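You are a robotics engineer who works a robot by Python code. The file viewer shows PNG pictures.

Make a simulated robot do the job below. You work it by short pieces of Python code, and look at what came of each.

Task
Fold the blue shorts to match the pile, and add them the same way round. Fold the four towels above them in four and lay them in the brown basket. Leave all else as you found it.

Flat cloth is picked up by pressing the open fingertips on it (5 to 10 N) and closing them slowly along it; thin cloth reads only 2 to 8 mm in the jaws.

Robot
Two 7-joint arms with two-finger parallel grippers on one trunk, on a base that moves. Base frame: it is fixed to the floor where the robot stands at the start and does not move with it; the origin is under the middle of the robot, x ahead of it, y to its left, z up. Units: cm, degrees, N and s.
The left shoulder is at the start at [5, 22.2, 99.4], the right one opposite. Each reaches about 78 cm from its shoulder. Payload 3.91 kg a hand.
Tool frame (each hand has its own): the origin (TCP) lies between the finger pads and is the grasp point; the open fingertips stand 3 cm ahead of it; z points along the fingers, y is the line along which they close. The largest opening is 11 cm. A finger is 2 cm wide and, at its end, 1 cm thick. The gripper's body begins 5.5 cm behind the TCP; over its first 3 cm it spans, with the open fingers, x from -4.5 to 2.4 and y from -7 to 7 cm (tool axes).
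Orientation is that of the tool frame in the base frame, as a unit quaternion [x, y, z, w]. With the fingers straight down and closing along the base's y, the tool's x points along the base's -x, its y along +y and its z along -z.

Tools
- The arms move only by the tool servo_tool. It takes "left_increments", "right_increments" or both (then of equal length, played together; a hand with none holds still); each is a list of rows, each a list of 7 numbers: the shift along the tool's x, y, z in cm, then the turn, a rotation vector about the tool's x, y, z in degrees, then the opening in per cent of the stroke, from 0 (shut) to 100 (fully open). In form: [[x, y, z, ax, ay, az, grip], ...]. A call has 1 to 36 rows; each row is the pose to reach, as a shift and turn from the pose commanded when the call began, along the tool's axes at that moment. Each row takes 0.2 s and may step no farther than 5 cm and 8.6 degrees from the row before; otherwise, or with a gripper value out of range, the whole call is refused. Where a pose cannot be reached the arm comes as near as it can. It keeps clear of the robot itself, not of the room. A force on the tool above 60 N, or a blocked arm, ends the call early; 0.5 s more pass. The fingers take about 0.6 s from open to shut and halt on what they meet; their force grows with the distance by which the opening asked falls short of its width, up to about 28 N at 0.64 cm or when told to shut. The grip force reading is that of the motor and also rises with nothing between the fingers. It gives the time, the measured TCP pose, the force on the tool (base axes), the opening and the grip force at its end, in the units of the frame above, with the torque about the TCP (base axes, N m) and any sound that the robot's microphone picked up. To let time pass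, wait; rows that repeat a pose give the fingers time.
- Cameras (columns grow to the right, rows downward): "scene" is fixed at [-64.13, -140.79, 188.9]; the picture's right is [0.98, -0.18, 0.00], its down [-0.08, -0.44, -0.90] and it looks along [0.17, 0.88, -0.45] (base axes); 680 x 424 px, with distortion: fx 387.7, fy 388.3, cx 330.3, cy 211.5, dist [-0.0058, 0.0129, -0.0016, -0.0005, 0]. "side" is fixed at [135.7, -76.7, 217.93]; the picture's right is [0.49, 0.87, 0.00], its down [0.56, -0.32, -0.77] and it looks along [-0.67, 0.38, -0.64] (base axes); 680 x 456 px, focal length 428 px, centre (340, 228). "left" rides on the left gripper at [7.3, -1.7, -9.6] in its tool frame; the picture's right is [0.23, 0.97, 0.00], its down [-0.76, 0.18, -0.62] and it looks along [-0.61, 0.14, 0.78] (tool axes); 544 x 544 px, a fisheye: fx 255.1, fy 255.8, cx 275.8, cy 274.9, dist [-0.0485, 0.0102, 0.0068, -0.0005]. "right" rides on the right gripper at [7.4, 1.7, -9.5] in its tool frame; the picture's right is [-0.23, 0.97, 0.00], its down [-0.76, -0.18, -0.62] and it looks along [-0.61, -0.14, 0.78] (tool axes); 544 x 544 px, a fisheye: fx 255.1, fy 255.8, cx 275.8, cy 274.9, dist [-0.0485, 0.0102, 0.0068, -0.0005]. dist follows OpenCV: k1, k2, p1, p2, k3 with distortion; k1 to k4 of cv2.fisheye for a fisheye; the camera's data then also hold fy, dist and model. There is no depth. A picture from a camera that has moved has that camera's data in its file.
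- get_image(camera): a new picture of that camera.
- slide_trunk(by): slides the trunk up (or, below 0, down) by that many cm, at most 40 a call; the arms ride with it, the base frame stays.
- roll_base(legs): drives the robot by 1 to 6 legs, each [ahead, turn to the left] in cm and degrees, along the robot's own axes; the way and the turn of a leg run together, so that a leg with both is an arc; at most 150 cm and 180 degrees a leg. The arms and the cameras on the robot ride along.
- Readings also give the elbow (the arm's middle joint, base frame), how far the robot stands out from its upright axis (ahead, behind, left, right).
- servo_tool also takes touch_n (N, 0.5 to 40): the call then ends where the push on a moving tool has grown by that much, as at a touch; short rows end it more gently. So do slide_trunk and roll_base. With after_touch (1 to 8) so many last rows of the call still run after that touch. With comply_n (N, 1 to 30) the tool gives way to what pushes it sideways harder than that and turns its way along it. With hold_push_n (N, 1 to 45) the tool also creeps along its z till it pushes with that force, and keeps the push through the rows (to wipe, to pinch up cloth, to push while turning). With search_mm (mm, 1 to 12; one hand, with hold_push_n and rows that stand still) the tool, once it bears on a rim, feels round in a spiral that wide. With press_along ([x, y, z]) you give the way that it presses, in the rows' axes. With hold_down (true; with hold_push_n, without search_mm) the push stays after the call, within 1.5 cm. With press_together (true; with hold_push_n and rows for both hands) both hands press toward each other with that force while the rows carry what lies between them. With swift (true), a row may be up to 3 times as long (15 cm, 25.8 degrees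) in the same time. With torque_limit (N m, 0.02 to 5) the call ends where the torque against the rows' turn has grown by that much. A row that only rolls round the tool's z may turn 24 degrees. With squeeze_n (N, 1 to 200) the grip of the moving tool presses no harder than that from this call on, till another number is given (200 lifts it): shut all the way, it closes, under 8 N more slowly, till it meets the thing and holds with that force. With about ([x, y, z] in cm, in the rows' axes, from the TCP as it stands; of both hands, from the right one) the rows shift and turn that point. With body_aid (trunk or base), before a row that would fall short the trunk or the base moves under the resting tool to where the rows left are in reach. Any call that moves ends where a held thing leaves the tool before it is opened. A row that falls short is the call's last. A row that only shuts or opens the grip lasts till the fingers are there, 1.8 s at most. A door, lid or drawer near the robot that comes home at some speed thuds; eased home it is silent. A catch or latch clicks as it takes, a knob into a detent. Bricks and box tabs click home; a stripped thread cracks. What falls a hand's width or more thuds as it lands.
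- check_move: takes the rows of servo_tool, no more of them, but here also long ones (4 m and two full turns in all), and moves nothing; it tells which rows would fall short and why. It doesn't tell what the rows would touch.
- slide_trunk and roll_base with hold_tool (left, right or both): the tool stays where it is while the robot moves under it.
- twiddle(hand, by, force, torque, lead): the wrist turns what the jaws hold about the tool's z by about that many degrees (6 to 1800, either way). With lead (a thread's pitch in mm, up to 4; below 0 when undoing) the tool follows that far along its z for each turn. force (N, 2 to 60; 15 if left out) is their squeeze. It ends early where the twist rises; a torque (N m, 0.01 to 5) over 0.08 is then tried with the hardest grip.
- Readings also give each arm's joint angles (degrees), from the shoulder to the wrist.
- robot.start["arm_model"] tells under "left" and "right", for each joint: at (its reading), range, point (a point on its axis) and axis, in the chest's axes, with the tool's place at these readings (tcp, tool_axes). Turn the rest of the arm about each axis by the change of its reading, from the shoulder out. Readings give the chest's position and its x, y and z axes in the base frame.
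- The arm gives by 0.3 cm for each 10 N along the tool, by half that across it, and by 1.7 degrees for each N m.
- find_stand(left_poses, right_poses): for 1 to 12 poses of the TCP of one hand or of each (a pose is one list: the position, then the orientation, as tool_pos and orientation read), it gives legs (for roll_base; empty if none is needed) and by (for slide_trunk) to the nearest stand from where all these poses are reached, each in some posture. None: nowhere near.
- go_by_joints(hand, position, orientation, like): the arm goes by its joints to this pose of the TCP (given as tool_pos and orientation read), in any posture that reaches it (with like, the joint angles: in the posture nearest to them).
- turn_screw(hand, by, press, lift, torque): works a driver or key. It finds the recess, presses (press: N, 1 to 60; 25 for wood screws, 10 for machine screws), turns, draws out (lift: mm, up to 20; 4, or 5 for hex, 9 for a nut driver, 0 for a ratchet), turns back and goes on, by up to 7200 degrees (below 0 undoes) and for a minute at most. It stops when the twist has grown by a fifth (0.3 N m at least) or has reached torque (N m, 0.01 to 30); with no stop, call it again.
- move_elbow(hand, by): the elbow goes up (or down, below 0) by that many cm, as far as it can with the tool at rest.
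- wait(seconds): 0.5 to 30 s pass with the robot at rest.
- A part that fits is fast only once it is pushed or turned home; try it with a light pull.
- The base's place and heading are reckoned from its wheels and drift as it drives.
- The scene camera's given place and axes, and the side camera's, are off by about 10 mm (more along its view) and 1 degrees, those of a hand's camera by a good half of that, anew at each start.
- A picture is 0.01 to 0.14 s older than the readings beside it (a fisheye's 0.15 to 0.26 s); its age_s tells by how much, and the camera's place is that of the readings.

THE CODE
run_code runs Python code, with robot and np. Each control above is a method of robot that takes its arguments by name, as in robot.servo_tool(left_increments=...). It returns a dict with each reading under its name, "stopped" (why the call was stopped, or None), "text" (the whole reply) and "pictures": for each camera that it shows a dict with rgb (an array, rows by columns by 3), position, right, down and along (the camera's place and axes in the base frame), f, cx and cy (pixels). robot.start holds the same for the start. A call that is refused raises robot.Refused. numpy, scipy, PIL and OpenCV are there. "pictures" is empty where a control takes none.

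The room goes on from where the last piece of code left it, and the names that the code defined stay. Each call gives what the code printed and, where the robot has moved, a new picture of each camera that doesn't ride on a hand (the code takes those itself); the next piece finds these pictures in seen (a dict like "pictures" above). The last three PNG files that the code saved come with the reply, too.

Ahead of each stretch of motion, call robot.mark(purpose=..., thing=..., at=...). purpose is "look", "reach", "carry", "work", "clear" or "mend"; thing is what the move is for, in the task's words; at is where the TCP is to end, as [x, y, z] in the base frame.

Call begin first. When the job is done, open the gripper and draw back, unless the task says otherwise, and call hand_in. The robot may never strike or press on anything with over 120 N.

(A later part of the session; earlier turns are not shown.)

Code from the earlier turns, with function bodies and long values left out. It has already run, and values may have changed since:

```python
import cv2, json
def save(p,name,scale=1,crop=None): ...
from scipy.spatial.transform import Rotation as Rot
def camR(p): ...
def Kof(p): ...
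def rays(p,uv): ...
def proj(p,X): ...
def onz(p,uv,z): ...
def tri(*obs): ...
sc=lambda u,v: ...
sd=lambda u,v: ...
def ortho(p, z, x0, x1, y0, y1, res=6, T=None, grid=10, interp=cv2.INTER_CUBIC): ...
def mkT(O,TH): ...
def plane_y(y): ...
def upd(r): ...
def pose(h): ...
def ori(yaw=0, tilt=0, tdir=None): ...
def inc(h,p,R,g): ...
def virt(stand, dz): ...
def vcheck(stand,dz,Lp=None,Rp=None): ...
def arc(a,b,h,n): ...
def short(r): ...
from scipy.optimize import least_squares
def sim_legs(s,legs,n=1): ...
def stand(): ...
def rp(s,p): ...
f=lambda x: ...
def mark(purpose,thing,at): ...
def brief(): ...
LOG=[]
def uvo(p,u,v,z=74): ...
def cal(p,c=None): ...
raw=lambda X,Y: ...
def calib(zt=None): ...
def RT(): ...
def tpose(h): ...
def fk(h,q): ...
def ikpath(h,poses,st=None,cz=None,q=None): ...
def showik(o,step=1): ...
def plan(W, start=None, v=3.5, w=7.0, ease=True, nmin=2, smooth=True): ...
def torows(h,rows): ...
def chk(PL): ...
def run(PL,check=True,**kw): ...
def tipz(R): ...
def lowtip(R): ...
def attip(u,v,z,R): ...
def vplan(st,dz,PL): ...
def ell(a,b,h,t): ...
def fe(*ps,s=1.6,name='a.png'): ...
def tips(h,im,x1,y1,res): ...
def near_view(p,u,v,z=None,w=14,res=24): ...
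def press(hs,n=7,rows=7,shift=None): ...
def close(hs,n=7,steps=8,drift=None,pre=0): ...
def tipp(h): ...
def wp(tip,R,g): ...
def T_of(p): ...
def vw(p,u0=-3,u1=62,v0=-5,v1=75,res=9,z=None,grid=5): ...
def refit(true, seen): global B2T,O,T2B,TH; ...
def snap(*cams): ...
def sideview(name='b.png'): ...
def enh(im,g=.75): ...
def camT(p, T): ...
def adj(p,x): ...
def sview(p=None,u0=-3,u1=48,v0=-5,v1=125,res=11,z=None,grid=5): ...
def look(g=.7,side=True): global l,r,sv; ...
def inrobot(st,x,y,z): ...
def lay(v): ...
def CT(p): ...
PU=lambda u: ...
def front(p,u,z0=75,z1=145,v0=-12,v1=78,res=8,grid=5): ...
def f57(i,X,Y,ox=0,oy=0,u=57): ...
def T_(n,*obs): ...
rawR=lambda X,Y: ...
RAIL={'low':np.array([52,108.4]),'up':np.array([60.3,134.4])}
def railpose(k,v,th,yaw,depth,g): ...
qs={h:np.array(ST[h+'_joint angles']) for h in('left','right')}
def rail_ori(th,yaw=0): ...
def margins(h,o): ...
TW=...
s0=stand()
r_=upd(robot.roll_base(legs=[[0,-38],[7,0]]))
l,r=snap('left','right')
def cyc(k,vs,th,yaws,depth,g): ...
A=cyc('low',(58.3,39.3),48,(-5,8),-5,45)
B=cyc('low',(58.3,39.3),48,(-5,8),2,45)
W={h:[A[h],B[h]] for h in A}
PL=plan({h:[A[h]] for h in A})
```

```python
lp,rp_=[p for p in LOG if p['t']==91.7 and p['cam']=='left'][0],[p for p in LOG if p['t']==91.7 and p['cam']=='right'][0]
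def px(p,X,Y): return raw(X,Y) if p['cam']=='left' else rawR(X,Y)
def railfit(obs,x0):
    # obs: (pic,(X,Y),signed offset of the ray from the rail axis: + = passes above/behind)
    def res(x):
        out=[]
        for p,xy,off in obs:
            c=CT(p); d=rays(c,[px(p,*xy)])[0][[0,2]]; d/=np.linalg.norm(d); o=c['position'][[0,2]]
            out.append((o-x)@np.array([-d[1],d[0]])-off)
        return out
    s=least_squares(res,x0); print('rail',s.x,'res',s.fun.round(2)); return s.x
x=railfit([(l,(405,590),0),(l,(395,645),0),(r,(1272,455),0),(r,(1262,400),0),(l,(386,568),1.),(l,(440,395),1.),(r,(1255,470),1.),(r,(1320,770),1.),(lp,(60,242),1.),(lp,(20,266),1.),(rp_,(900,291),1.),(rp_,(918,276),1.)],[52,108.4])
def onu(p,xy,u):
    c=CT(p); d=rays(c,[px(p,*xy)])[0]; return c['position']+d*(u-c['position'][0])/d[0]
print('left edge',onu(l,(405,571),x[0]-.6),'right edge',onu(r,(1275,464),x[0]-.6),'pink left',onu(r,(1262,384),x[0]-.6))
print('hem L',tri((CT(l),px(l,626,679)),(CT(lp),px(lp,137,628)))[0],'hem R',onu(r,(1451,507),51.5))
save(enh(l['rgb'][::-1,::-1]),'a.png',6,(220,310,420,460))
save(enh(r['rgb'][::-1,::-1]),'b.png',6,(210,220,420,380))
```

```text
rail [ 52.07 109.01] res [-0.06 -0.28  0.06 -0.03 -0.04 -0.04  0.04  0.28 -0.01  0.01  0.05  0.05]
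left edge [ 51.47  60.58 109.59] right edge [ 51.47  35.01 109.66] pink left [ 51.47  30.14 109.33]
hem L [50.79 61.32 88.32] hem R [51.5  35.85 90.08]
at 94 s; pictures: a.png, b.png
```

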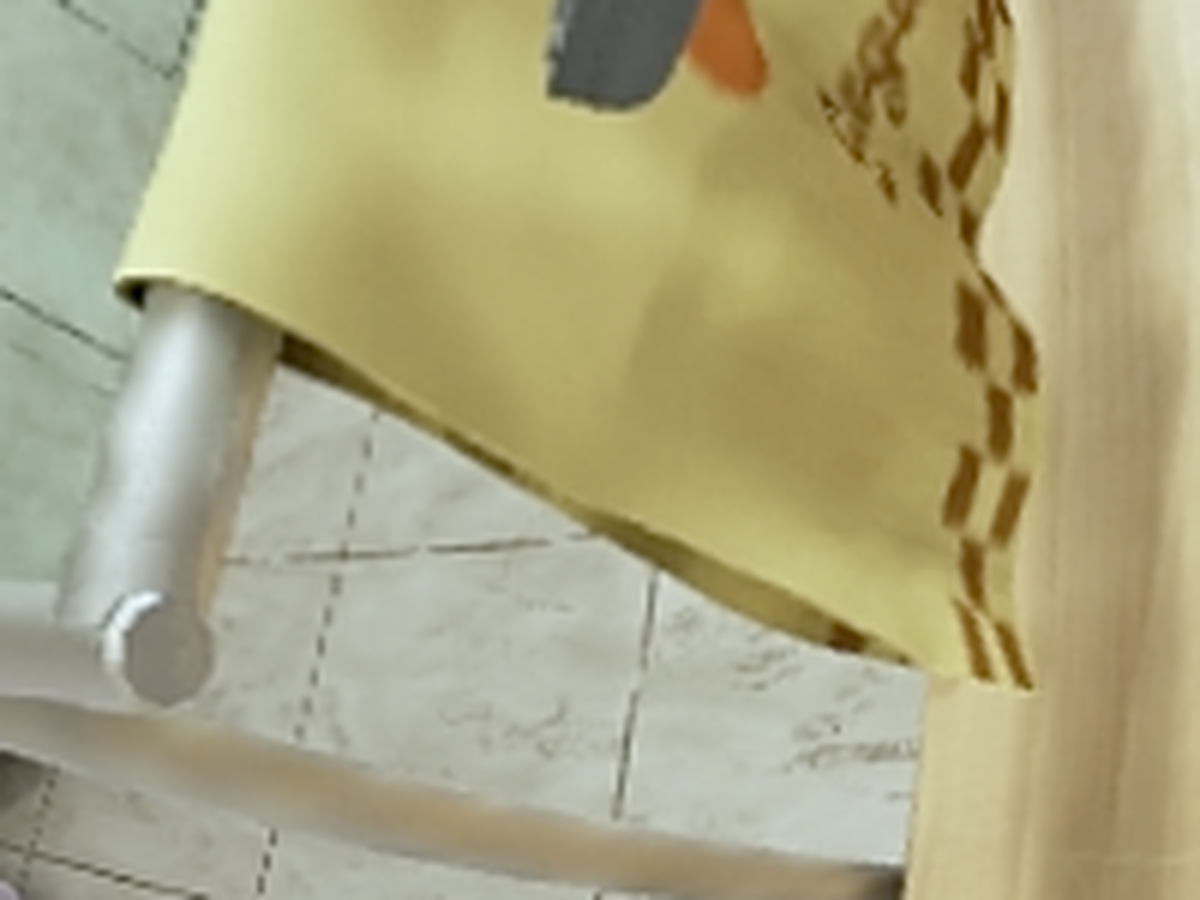

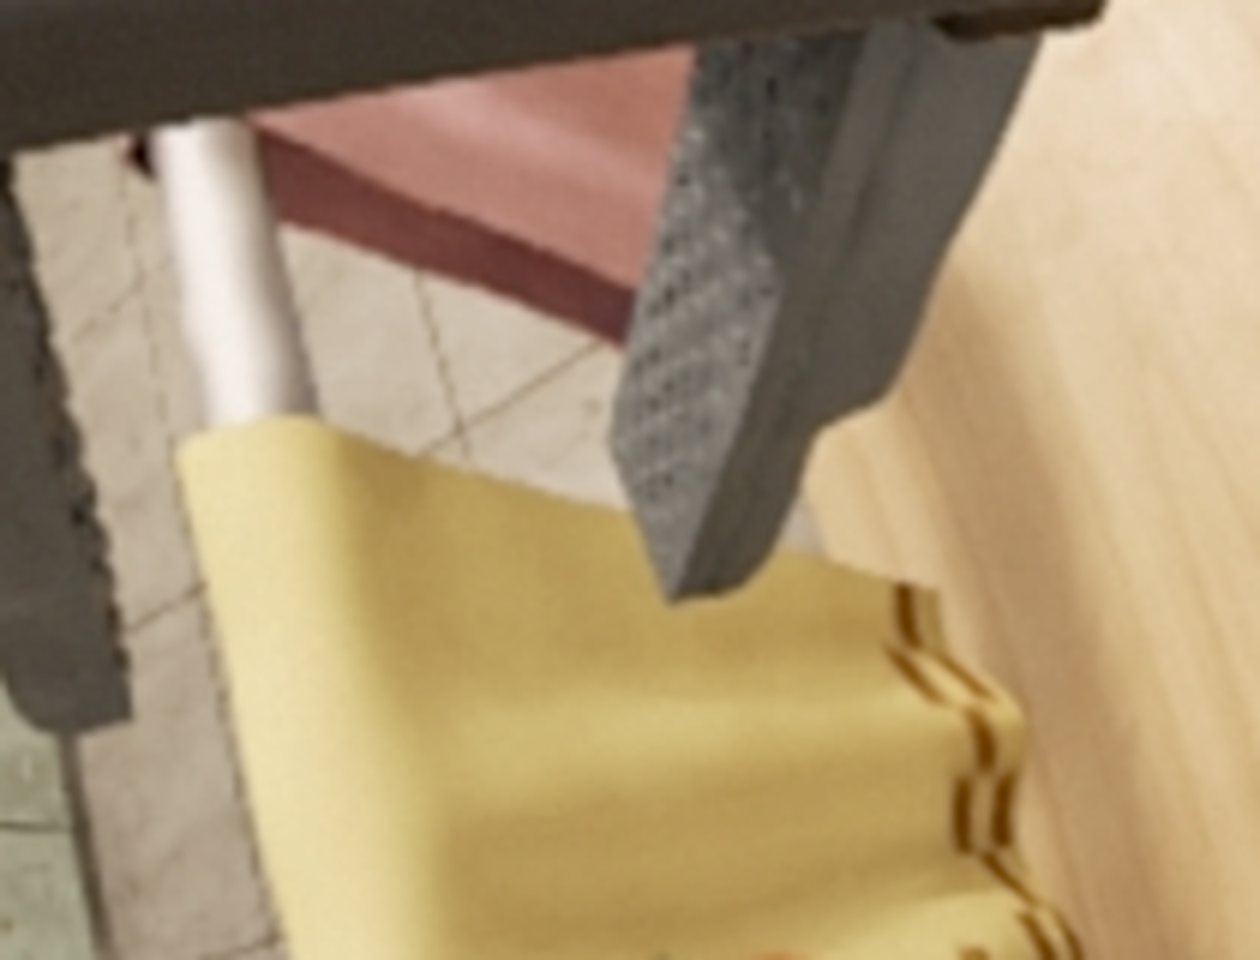

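```python
RAIL['low']=x.copy()
TV=(57.6,38.0); TY=(-5,8); TT=46
B=cyc('low',TV,TT,TY,1.8,36)
PL=plan({h:[B[h]] for h in B},v=1.8); mark('reach','yellow towel',B['left'][0]); run(PL); brief()
def railview(k):
    global l,r
    l,r=snap('left','right'); ims=[]
    for p in(l,r):
        c=CT(p); im=cv2.resize(enh(np.ascontiguousarray(p['rgb'])),None,fx=4,fy=4,interpolation=cv2.INTER_CUBIC)
        pt,R=tpose(p['cam'])
        for s in(-1,1):
            P=np.array([[RAIL[k][0],v,RAIL[k][1]] for v in pt[1]+np.linspace(-4,4,9)])+s*.95*R.apply([0,1,0])
            for q in proj(c,P): cv2.circle(im,(int(q[0]*4+1.5),int(q[1]*4+1.5)),3,(255,0,0),-1)
        ims.append(im[::-1,::-1][700:1560,680:1480])
    save(np.hstack(ims),'a.png')
railview('low')
```

```text
["left joints allow a turn about the tool's z of: [140.0, -280.0]", "right joints allow a turn about the tool's z of: [230.0, -110.0]", 'stops so far: 1']
L tcp [ 51.24  57.69 109.76] F [-1.5, 0.1, -0.3] open 4.08 gf 0.1 elbow [ 21.93  82.19 114.5 ] q [102.6, 44.6, -82.7, 88.2, 62.8, -76.6, -33.6]
R tcp [ 51.16  37.73 109.82] F [0.1, 1.2, -0.6] open 3.98 gf 0.0 elbow [ 13.8   20.42 115.7 ] q [101.9, -0.2, -81.8, 48.3, -106.8, 61.6, -54.7]
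t 95.7 stand [-14.21  47.99 -14.08] chest z 109.31 stopped None
at 96 s; pictures: scene, side, a.png
```

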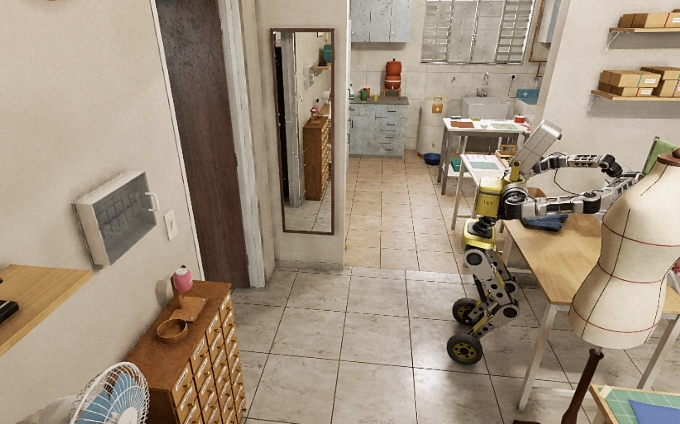

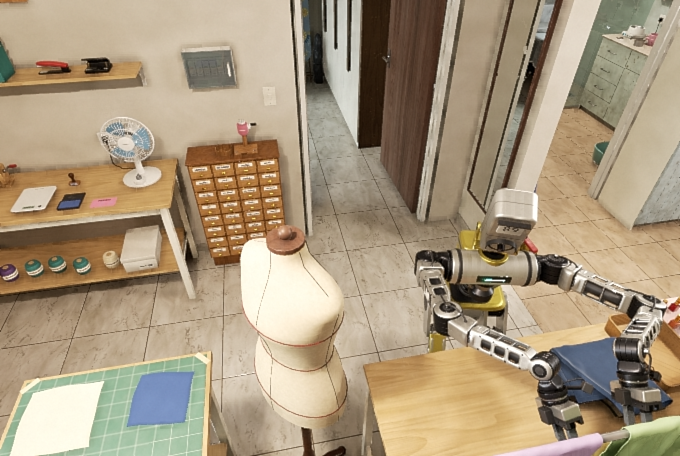

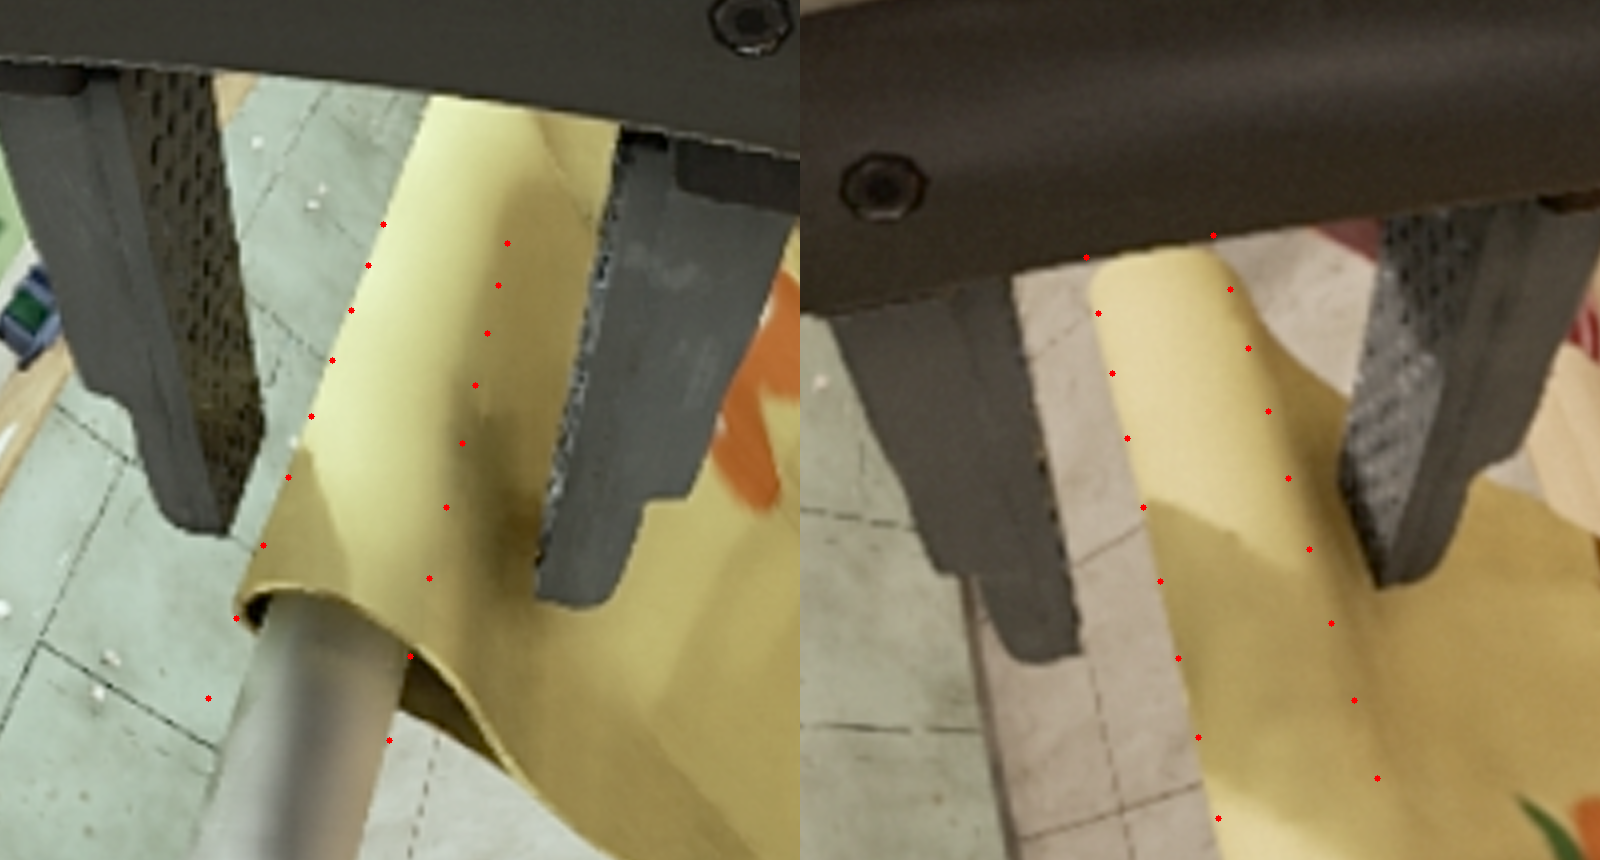

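```python
mark('work','yellow towel',B['left'][0])
PL={h:[(*tpose(h),0)] for h in B}
r_=run(PL,check=False,squeeze_n=4); brief(); railview('low')
```

```text
["left joints allow a turn about the tool's z of: [140.0, -280.0]", "right joints allow a turn about the tool's z of: [230.0, -110.0]", 'stops so far: 1']
L tcp [ 51.22  57.67 109.77] F [-1.8, 0.1, -0.6] open 1.95 gf 3.2 elbow [ 21.97  82.1  114.5 ] q [102.6, 44.6, -82.6, 88.2, 62.8, -76.7, -33.6]
R tcp [ 51.14  37.75 109.8 ] F [-1.7, 2.2, 0.7] open 2.03 gf 3.3 elbow [ 13.8   20.42 115.7 ] q [101.9, -0.2, -81.8, 48.4, -106.7, 61.7, -54.7]
t 98.2 stand [-14.21  47.99 -14.08] chest z 109.31 stopped None
at 98 s; pictures: scene, side, a.png
```

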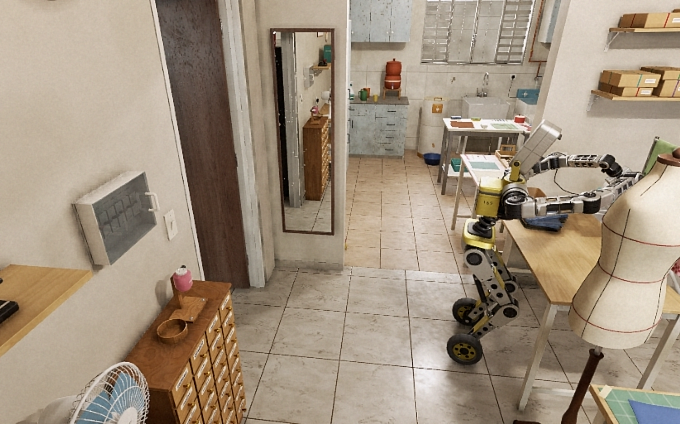

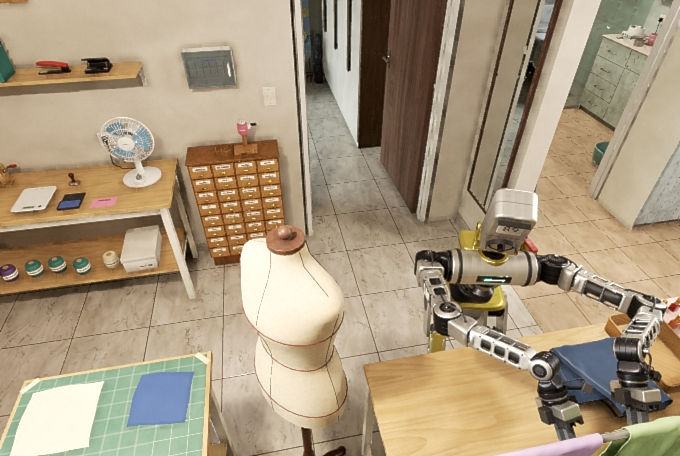

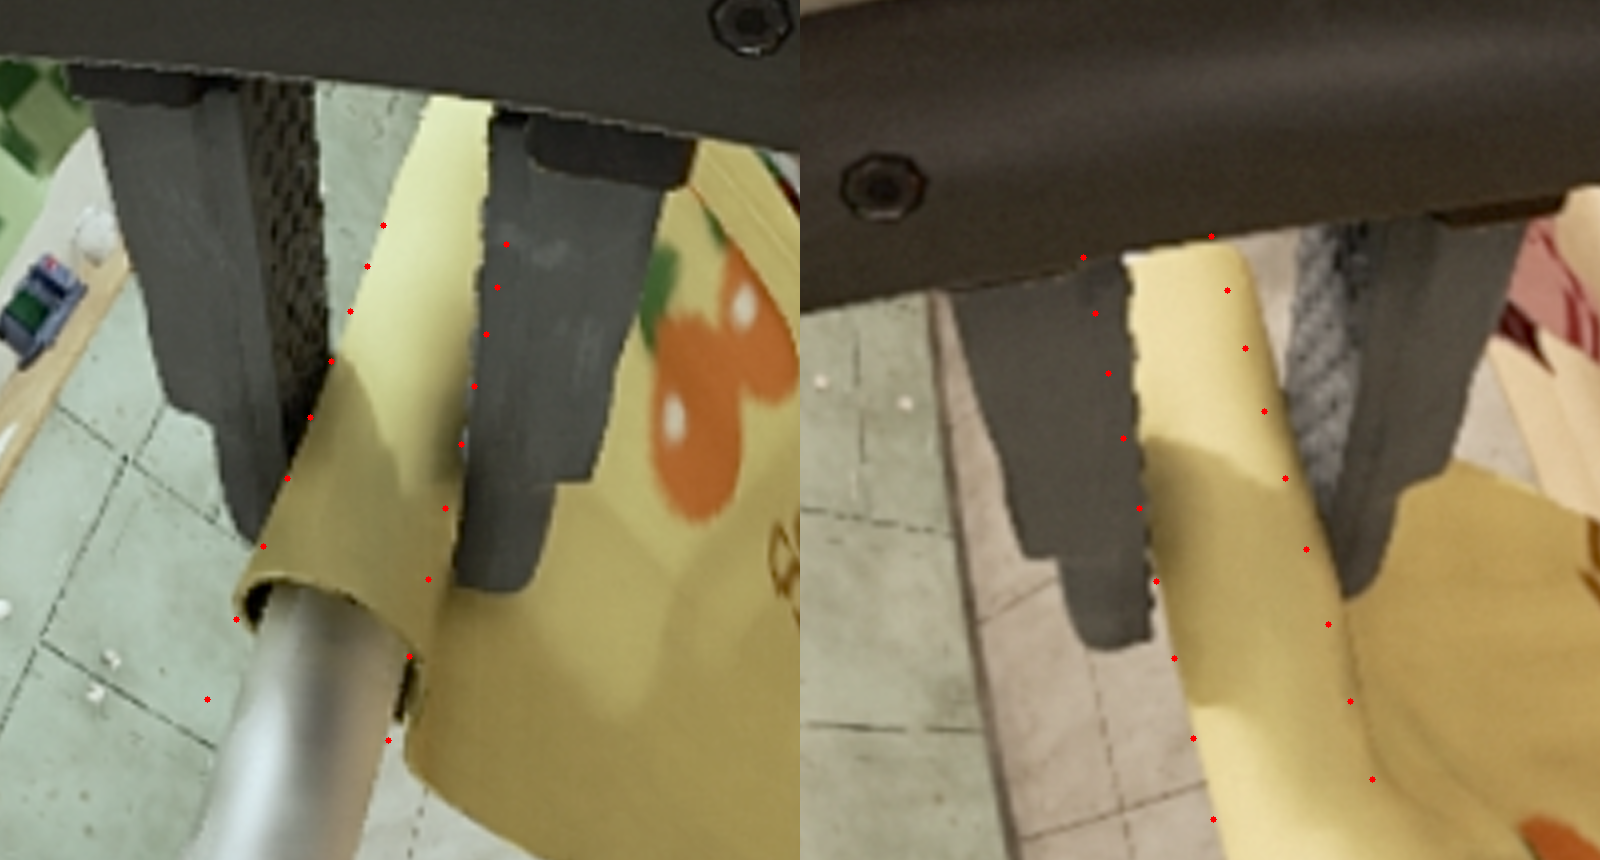

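```python
def slideoff(ds=(.4,.8,1.2,1.5,1.75,2.0,2.2,2.4,2.55,2.7,2.85,3.0,3.2,3.4),**kw):
    PL={}
    for h in('left','right'):
        p,R=tpose(h); PL[h]=[(p-R.apply([0,0,d]),R,0) for d in ds]
    return run(PL,check=False,**kw)
r_=slideoff(squeeze_n=4); brief(); railview('low')
```

```text
["left joints allow a turn about the tool's z of: [140.0, -280.0]", "right joints allow a turn about the tool's z of: [230.0, -120.0]", 'stops so far: 1']
L tcp [ 48.71  58.   112.4 ] F [-1.0, -0.7, 0.8] open 0.21 gf 13.6 elbow [ 21.13  82.97 115.8 ] q [106.9, 46.3, -82.7, 92.4, 65.6, -80.7, -32.3]
R tcp [ 48.76  37.28 112.23] F [-0.4, 0.0, -1.5] open 0.31 gf 4.2 elbow [ 12.99  18.23 117.  ] q [104.5, 4.3, -81.0, 56.7, -106.3, 65.3, -50.7]
t 102.0 stand [-14.21  47.99 -14.08] chest z 109.21 stopped None
at 102 s; pictures: scene, side, a.png
```

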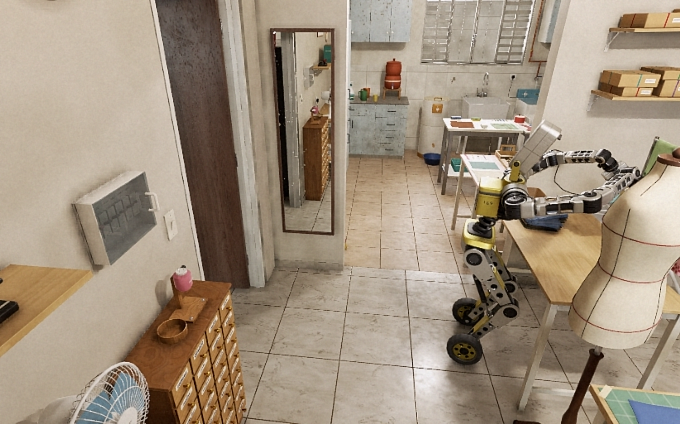

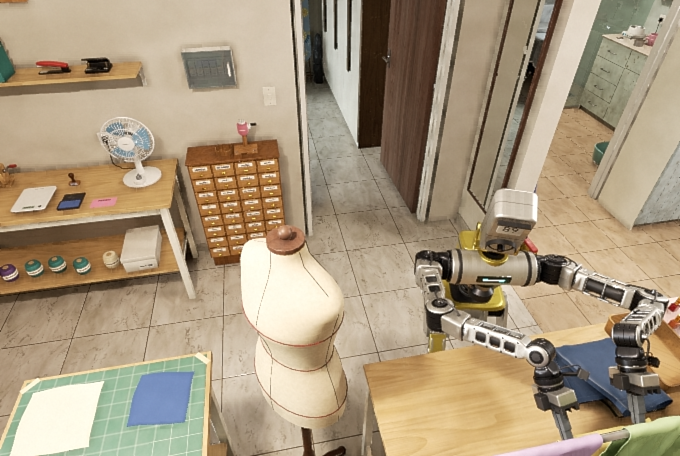

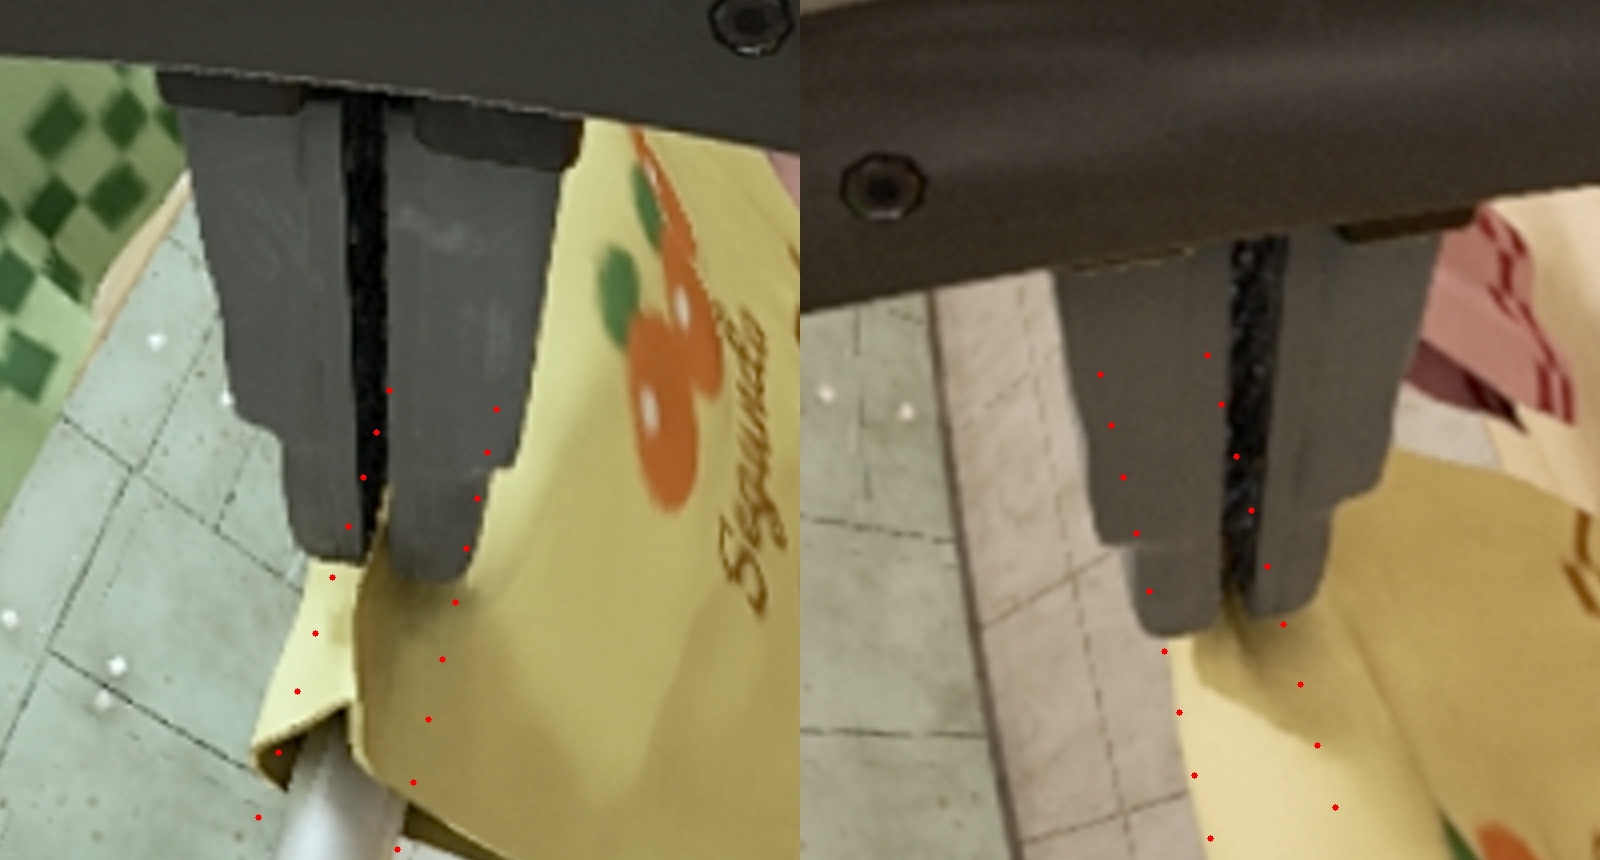

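```python
def ctip(h): p,R=tpose(h); return p+R.apply([0,0,3])
def cp(tip,R,g): return (np.asarray(tip,float)-R.apply([0,0,3]),R,g)
print(ctip('left'),ctip('right'))
RLr,RRr=tpose('left')[1],tpose('right')[1]
W={'left':[cp([50.4,57.6,111],RLr,0),cp([47,57,118],RLr,0),cp([40,55,128.5],rail_ori(50,-5),0)],
   'right':[cp([50.4,37.9,111],RRr,0),cp([47,37.3,118],RRr,0),cp([40,35.3,128.5],rail_ori(50,8),0)]}
PLa=plan({h:W[h][:1] for h in W},v=.3,ease=False)
PLb=plan({h:W[h][1:] for h in W},start={h:PLa[h][-1] for h in W},v=2.2)
PL={h:PLa[h]+PLb[h] for h in W}; print(len(PL['left']))
mark('carry','yellow towel',[21,47,79]); run(PL,squeeze_n=200); brief(); look()
save(snap('scene'),'c.png',6,(520,110,680,280))
```

```text
[ 50.86  57.73 110.33] [ 50.91  37.7  110.18]
15
["left joints allow a turn about the tool's z of: [140.0, -200.0]", "right joints allow a turn about the tool's z of: [220.0, -120.0]", 'stops so far: 1']
L tcp [ 37.83  55.27 130.27] F [0.1, 0.1, -1.1] open 0.21 gf 14.2 elbow [ 18.89  79.41 124.9 ] q [127.2, 36.3, -73.7, 88.7, 76.0, -102.7, -31.5]
R tcp [ 37.81  34.92 130.29] F [0.5, 0.5, -1.4] open 0.26 gf 3.0 elbow [  7.58  14.93 125.8 ] q [122.9, 12.8, -72.0, 66.5, -97.4, 83.2, -49.4]
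t 105.6 stand [-14.21  47.99 -14.08] chest z 109.31 stopped None
at 107 s; pictures: scene, side, a.png, b.png, c.png
```

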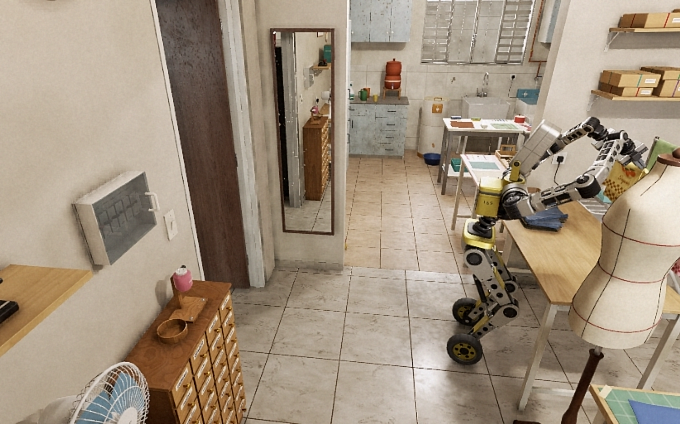

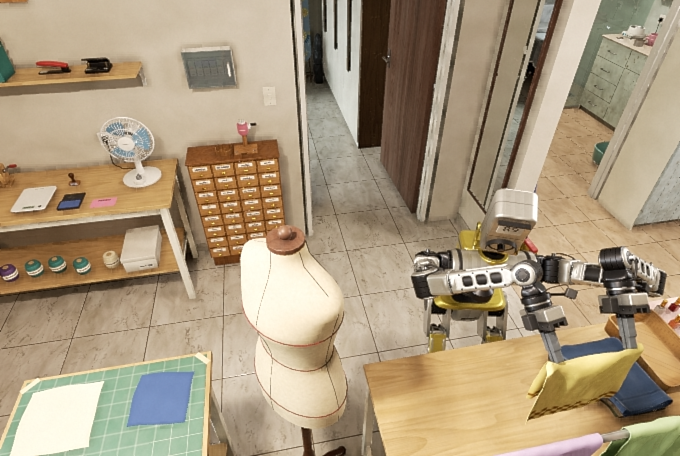

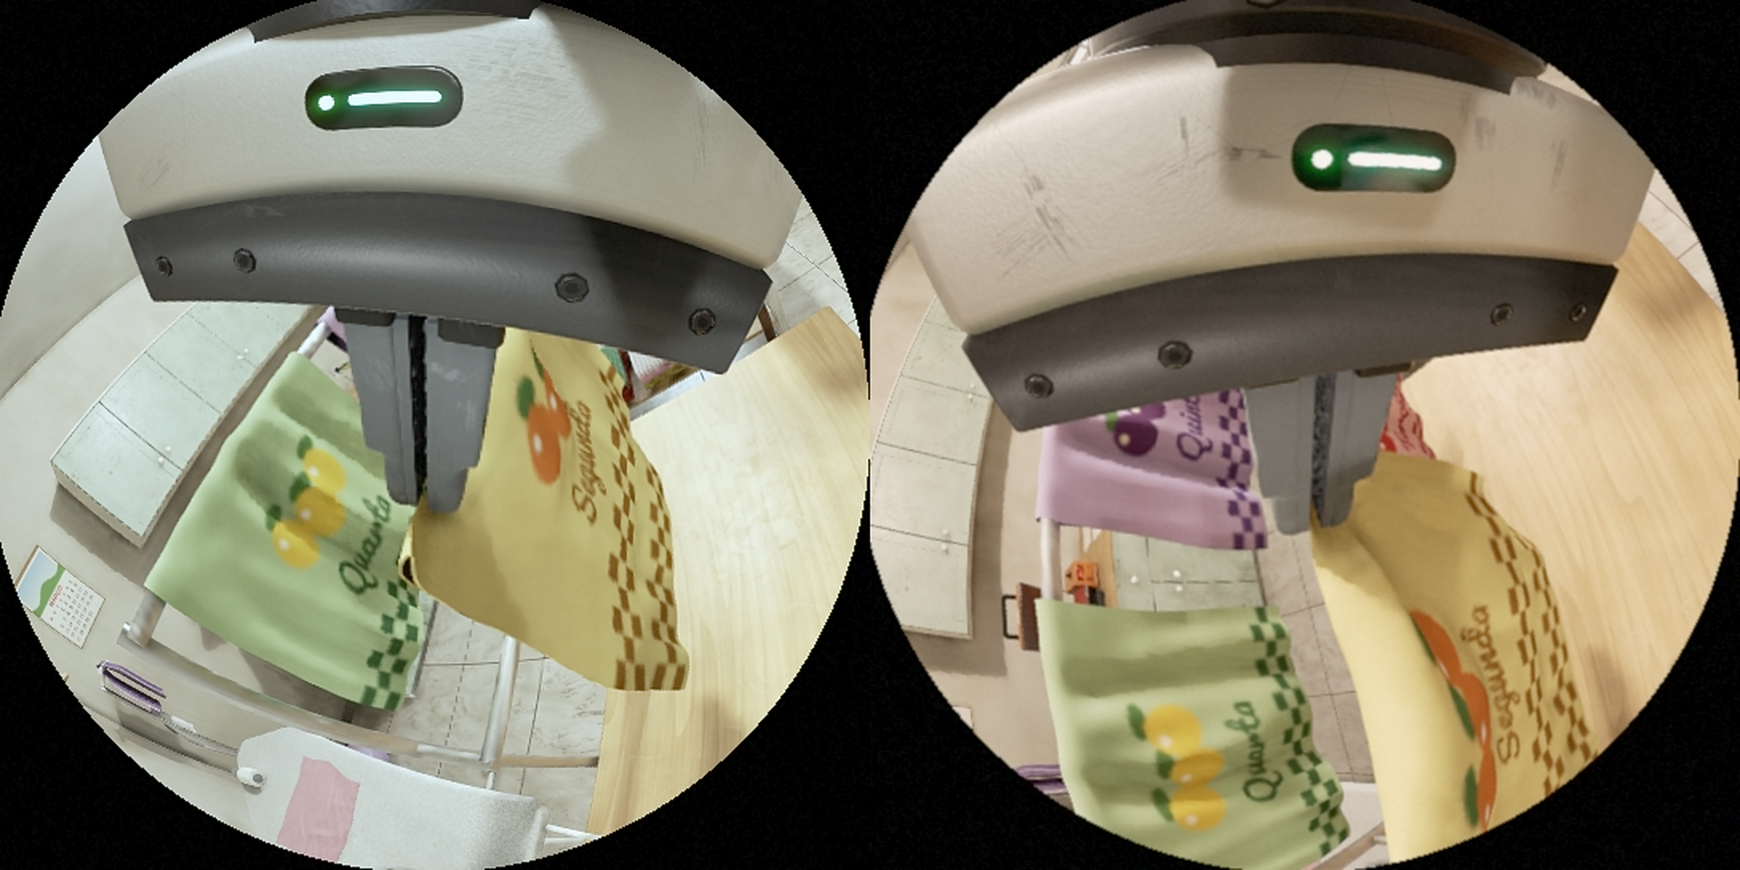

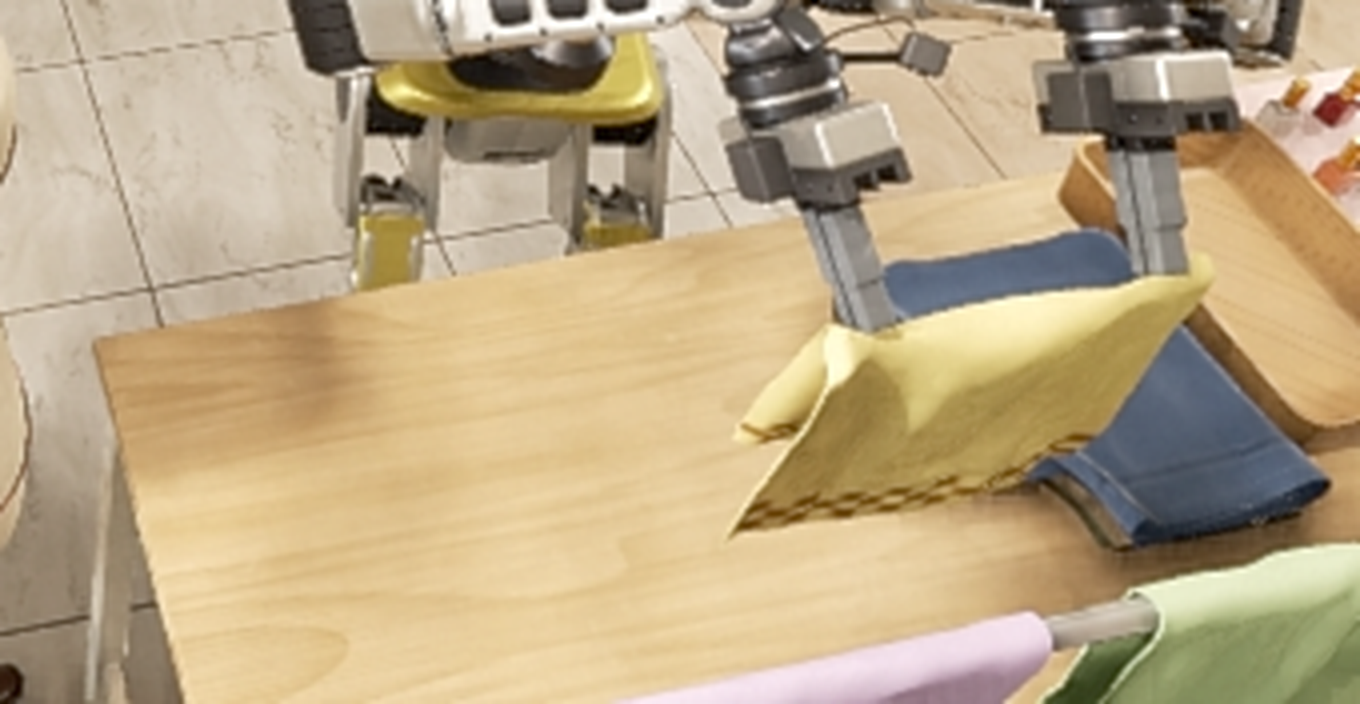

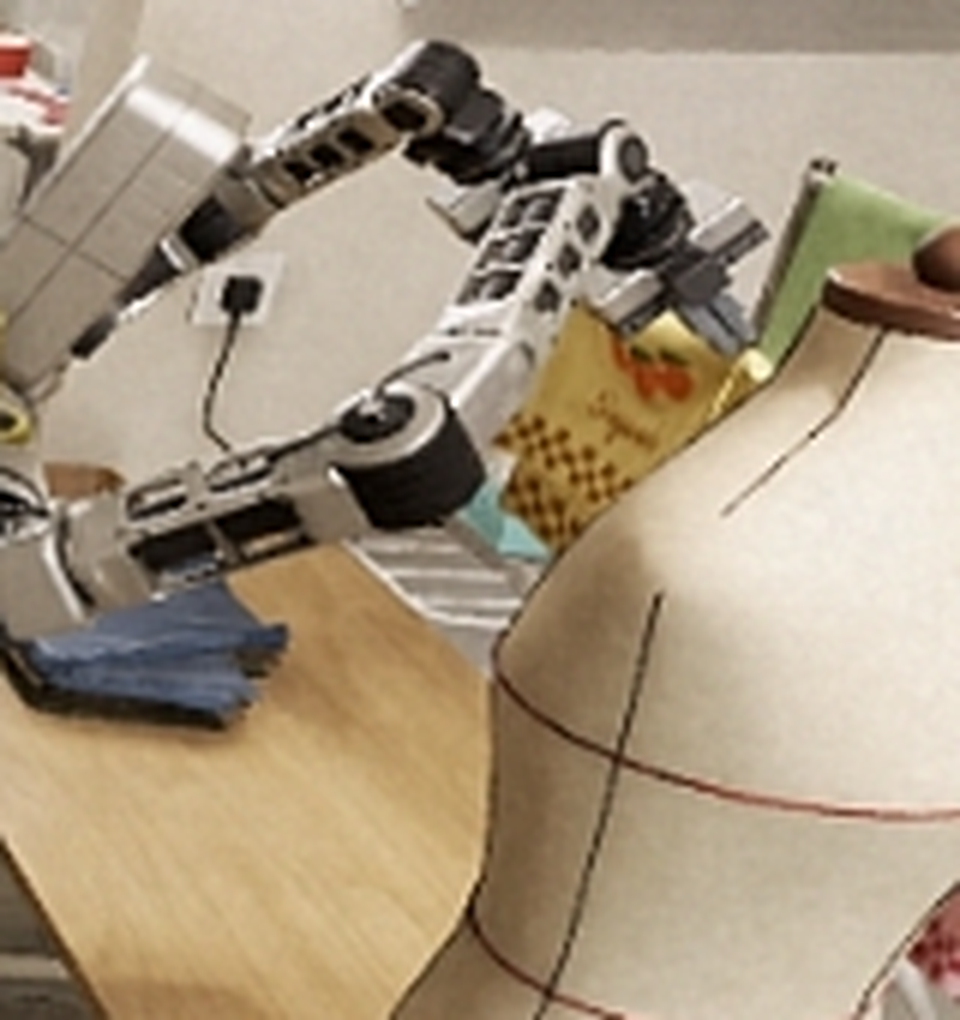

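```python
l,r=snap('left','right'); sv=snap('side')
save(np.hstack([enh(front(l,40,98,132,28,66,res=18,grid=2)),enh(front(r,40,98,132,28,66,res=18,grid=2))]),'a.png')
save(enh(front(sv,40,98,132,28,66,res=18,grid=2)),'b.png')
save(enh(l['rgb'][::-1,::-1]),'c.png',5,(230,280,460,460))
```

```text
at 109 s; pictures: a.png, b.png, c.png
```

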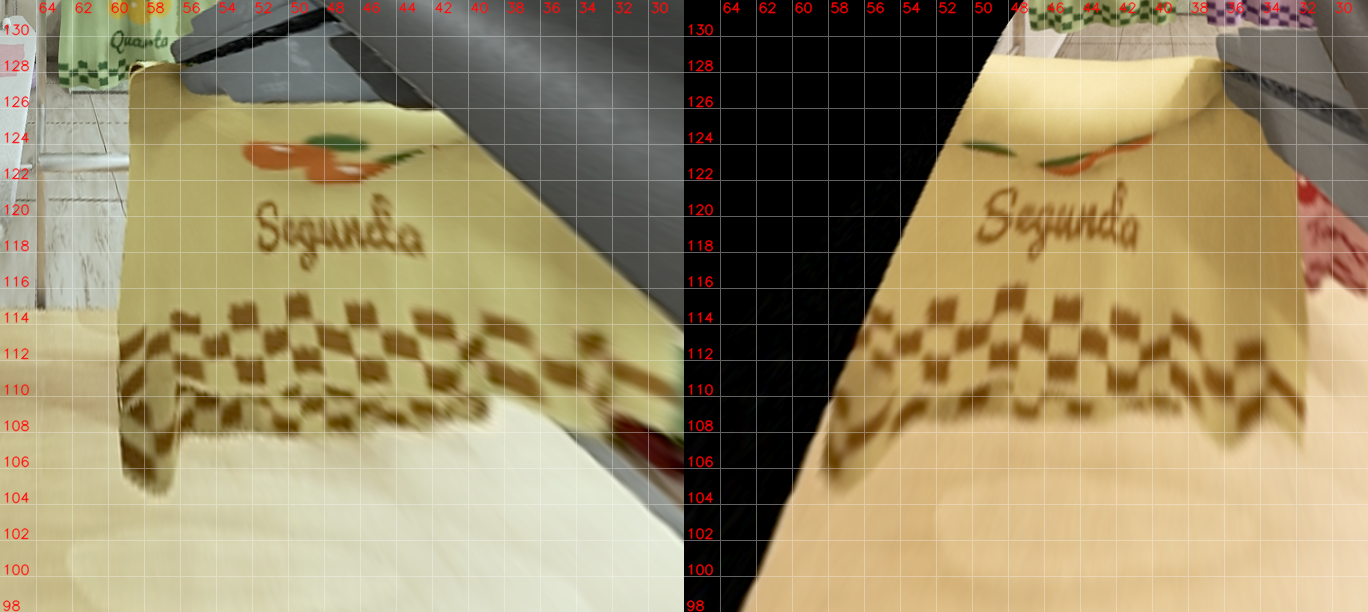

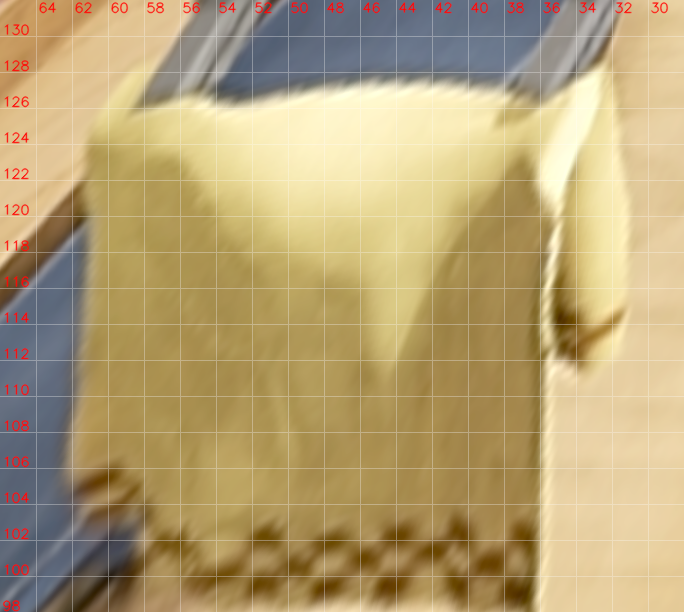

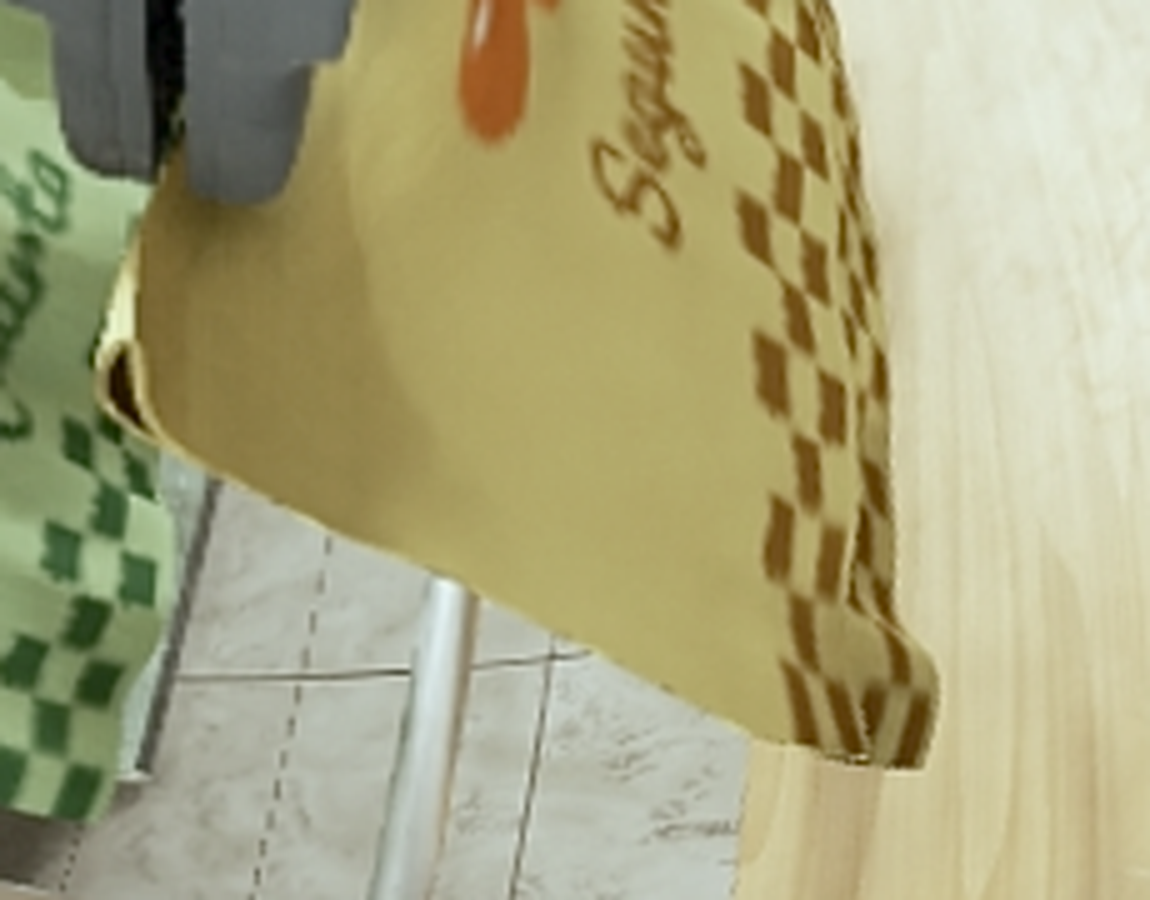

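```python
def frame(C,al):
    e1=np.array([np.cos(np.radians(al)),np.sin(np.radians(al)),0]); e2=np.array([-e1[1],e1[0],0]); C=np.array([*C,75.9])
    return lambda s,t,h: C+s*e1+t*e2+[0,0,h]
def lay_ori(al,th,yaw=0): return Rot.from_euler('z',al,degrees=True)*rail_ori(th,yaw)
def half_lay(C,al,sep,Lb,Lf,pre=()):
    F=frame(C,al)
    path=[(Lb+3.2,Lb+2.5,42),(Lb+1.8,Lb-.5,40),(Lf+2.2,Lf-.6,38),(Lf*.76,Lf*.72,35),(Lf*.42,Lf*.44,32),(3.6,3.9,30),(1.0,1.3,30)]
    return {h:[cp(F(s,sg*sep/2,hh),lay_ori(al,th,y),0) for s,hh,th in path] for h,sg,y in(('left',1,-3),('right',-1,5))}
C1,AL=(16,41),6
W=half_lay(C1,AL,19.7,23.5,19); print(chk(W))
for h in W: o=ikpath(h,W[h]); print(margins(h,o)); showik(o,2)
PLa=plan({h:W[h][:1] for h in W},v=3.2); PLb=plan({h:W[h][1:] for h in W},start={h:PLa[h][-1] for h in W},v=2.1)
PL={h:PLa[h]+PLb[h] for h in W}; print(len(PL['left']))
if chk(W)=='ok':
    mark('carry','yellow towel',W['left'][-1][0]); run(PL); brief(); look()
```

```text
ok
err 0.0 minmargin 3 (j4 @5) form 98.5
[103  44 -87 114  61 -93  -4] err 0.0 elbow [ 22.  81. 114.] wrist [ 27.  53. 118.]
[ 96  44 -91 125  57 -93   8] err 0.0 elbow [ 23.  82. 112.] wrist [ 22.  53. 112.]
[  83   35 -101  141   47 -102   34] err 0.0 elbow [ 24.  77. 106.] wrist [ 11.  52. 103.]
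[  71   25 -112  141   34 -107   47] err 0.0 elbow [24. 72. 99.] wrist [ 5. 51. 96.]
err 0.0 minmargin 8 (j4 @6) form 27.2
[  98   22  -84   87 -110   66  -42] err 0.0 elbow [ 10.   9. 113.] wrist [ 29.  31. 118.]
[  92   29  -89  102 -116   66  -33] err 0.0 elbow [  8.   6. 110.] wrist [ 25.  30. 112.]
[  83   41  -97  128 -131   69  -17] err 0.0 elbow [  4.   2. 106.] wrist [ 14.  29. 103.]
[  72   46 -105  136 -148   69  -10] err 0.0 elbow [  1.   1. 102.] wrist [ 7. 28. 96.]
28
["left joints allow a turn about the tool's z of: [230.0, -140.0]", "right joints allow a turn about the tool's z of: [230.0, -200.0]", 'stops so far: 1']
L tcp [14.51 50.81 79.76] F [-0.5, -0.4, 1.3] open 0.21 gf 14.0 elbow [23.79 72.45 99.5 ] q [71.0, 24.3, -111.7, 139.9, 34.2, -106.5, 47.4]
R tcp [16.67 30.98 79.83] F [1.8, 0.4, 2.4] open 0.18 gf 28.7 elbow [  0.45   0.94 102.1 ] q [72.3, 46.1, -105.1, 135.3, -148.5, 68.0, -9.5]
t 115.2 stand [-14.21  47.99 -14.08] chest z 109.3 stopped None
at 115 s; pictures: scene, side, a.png, b.png
```

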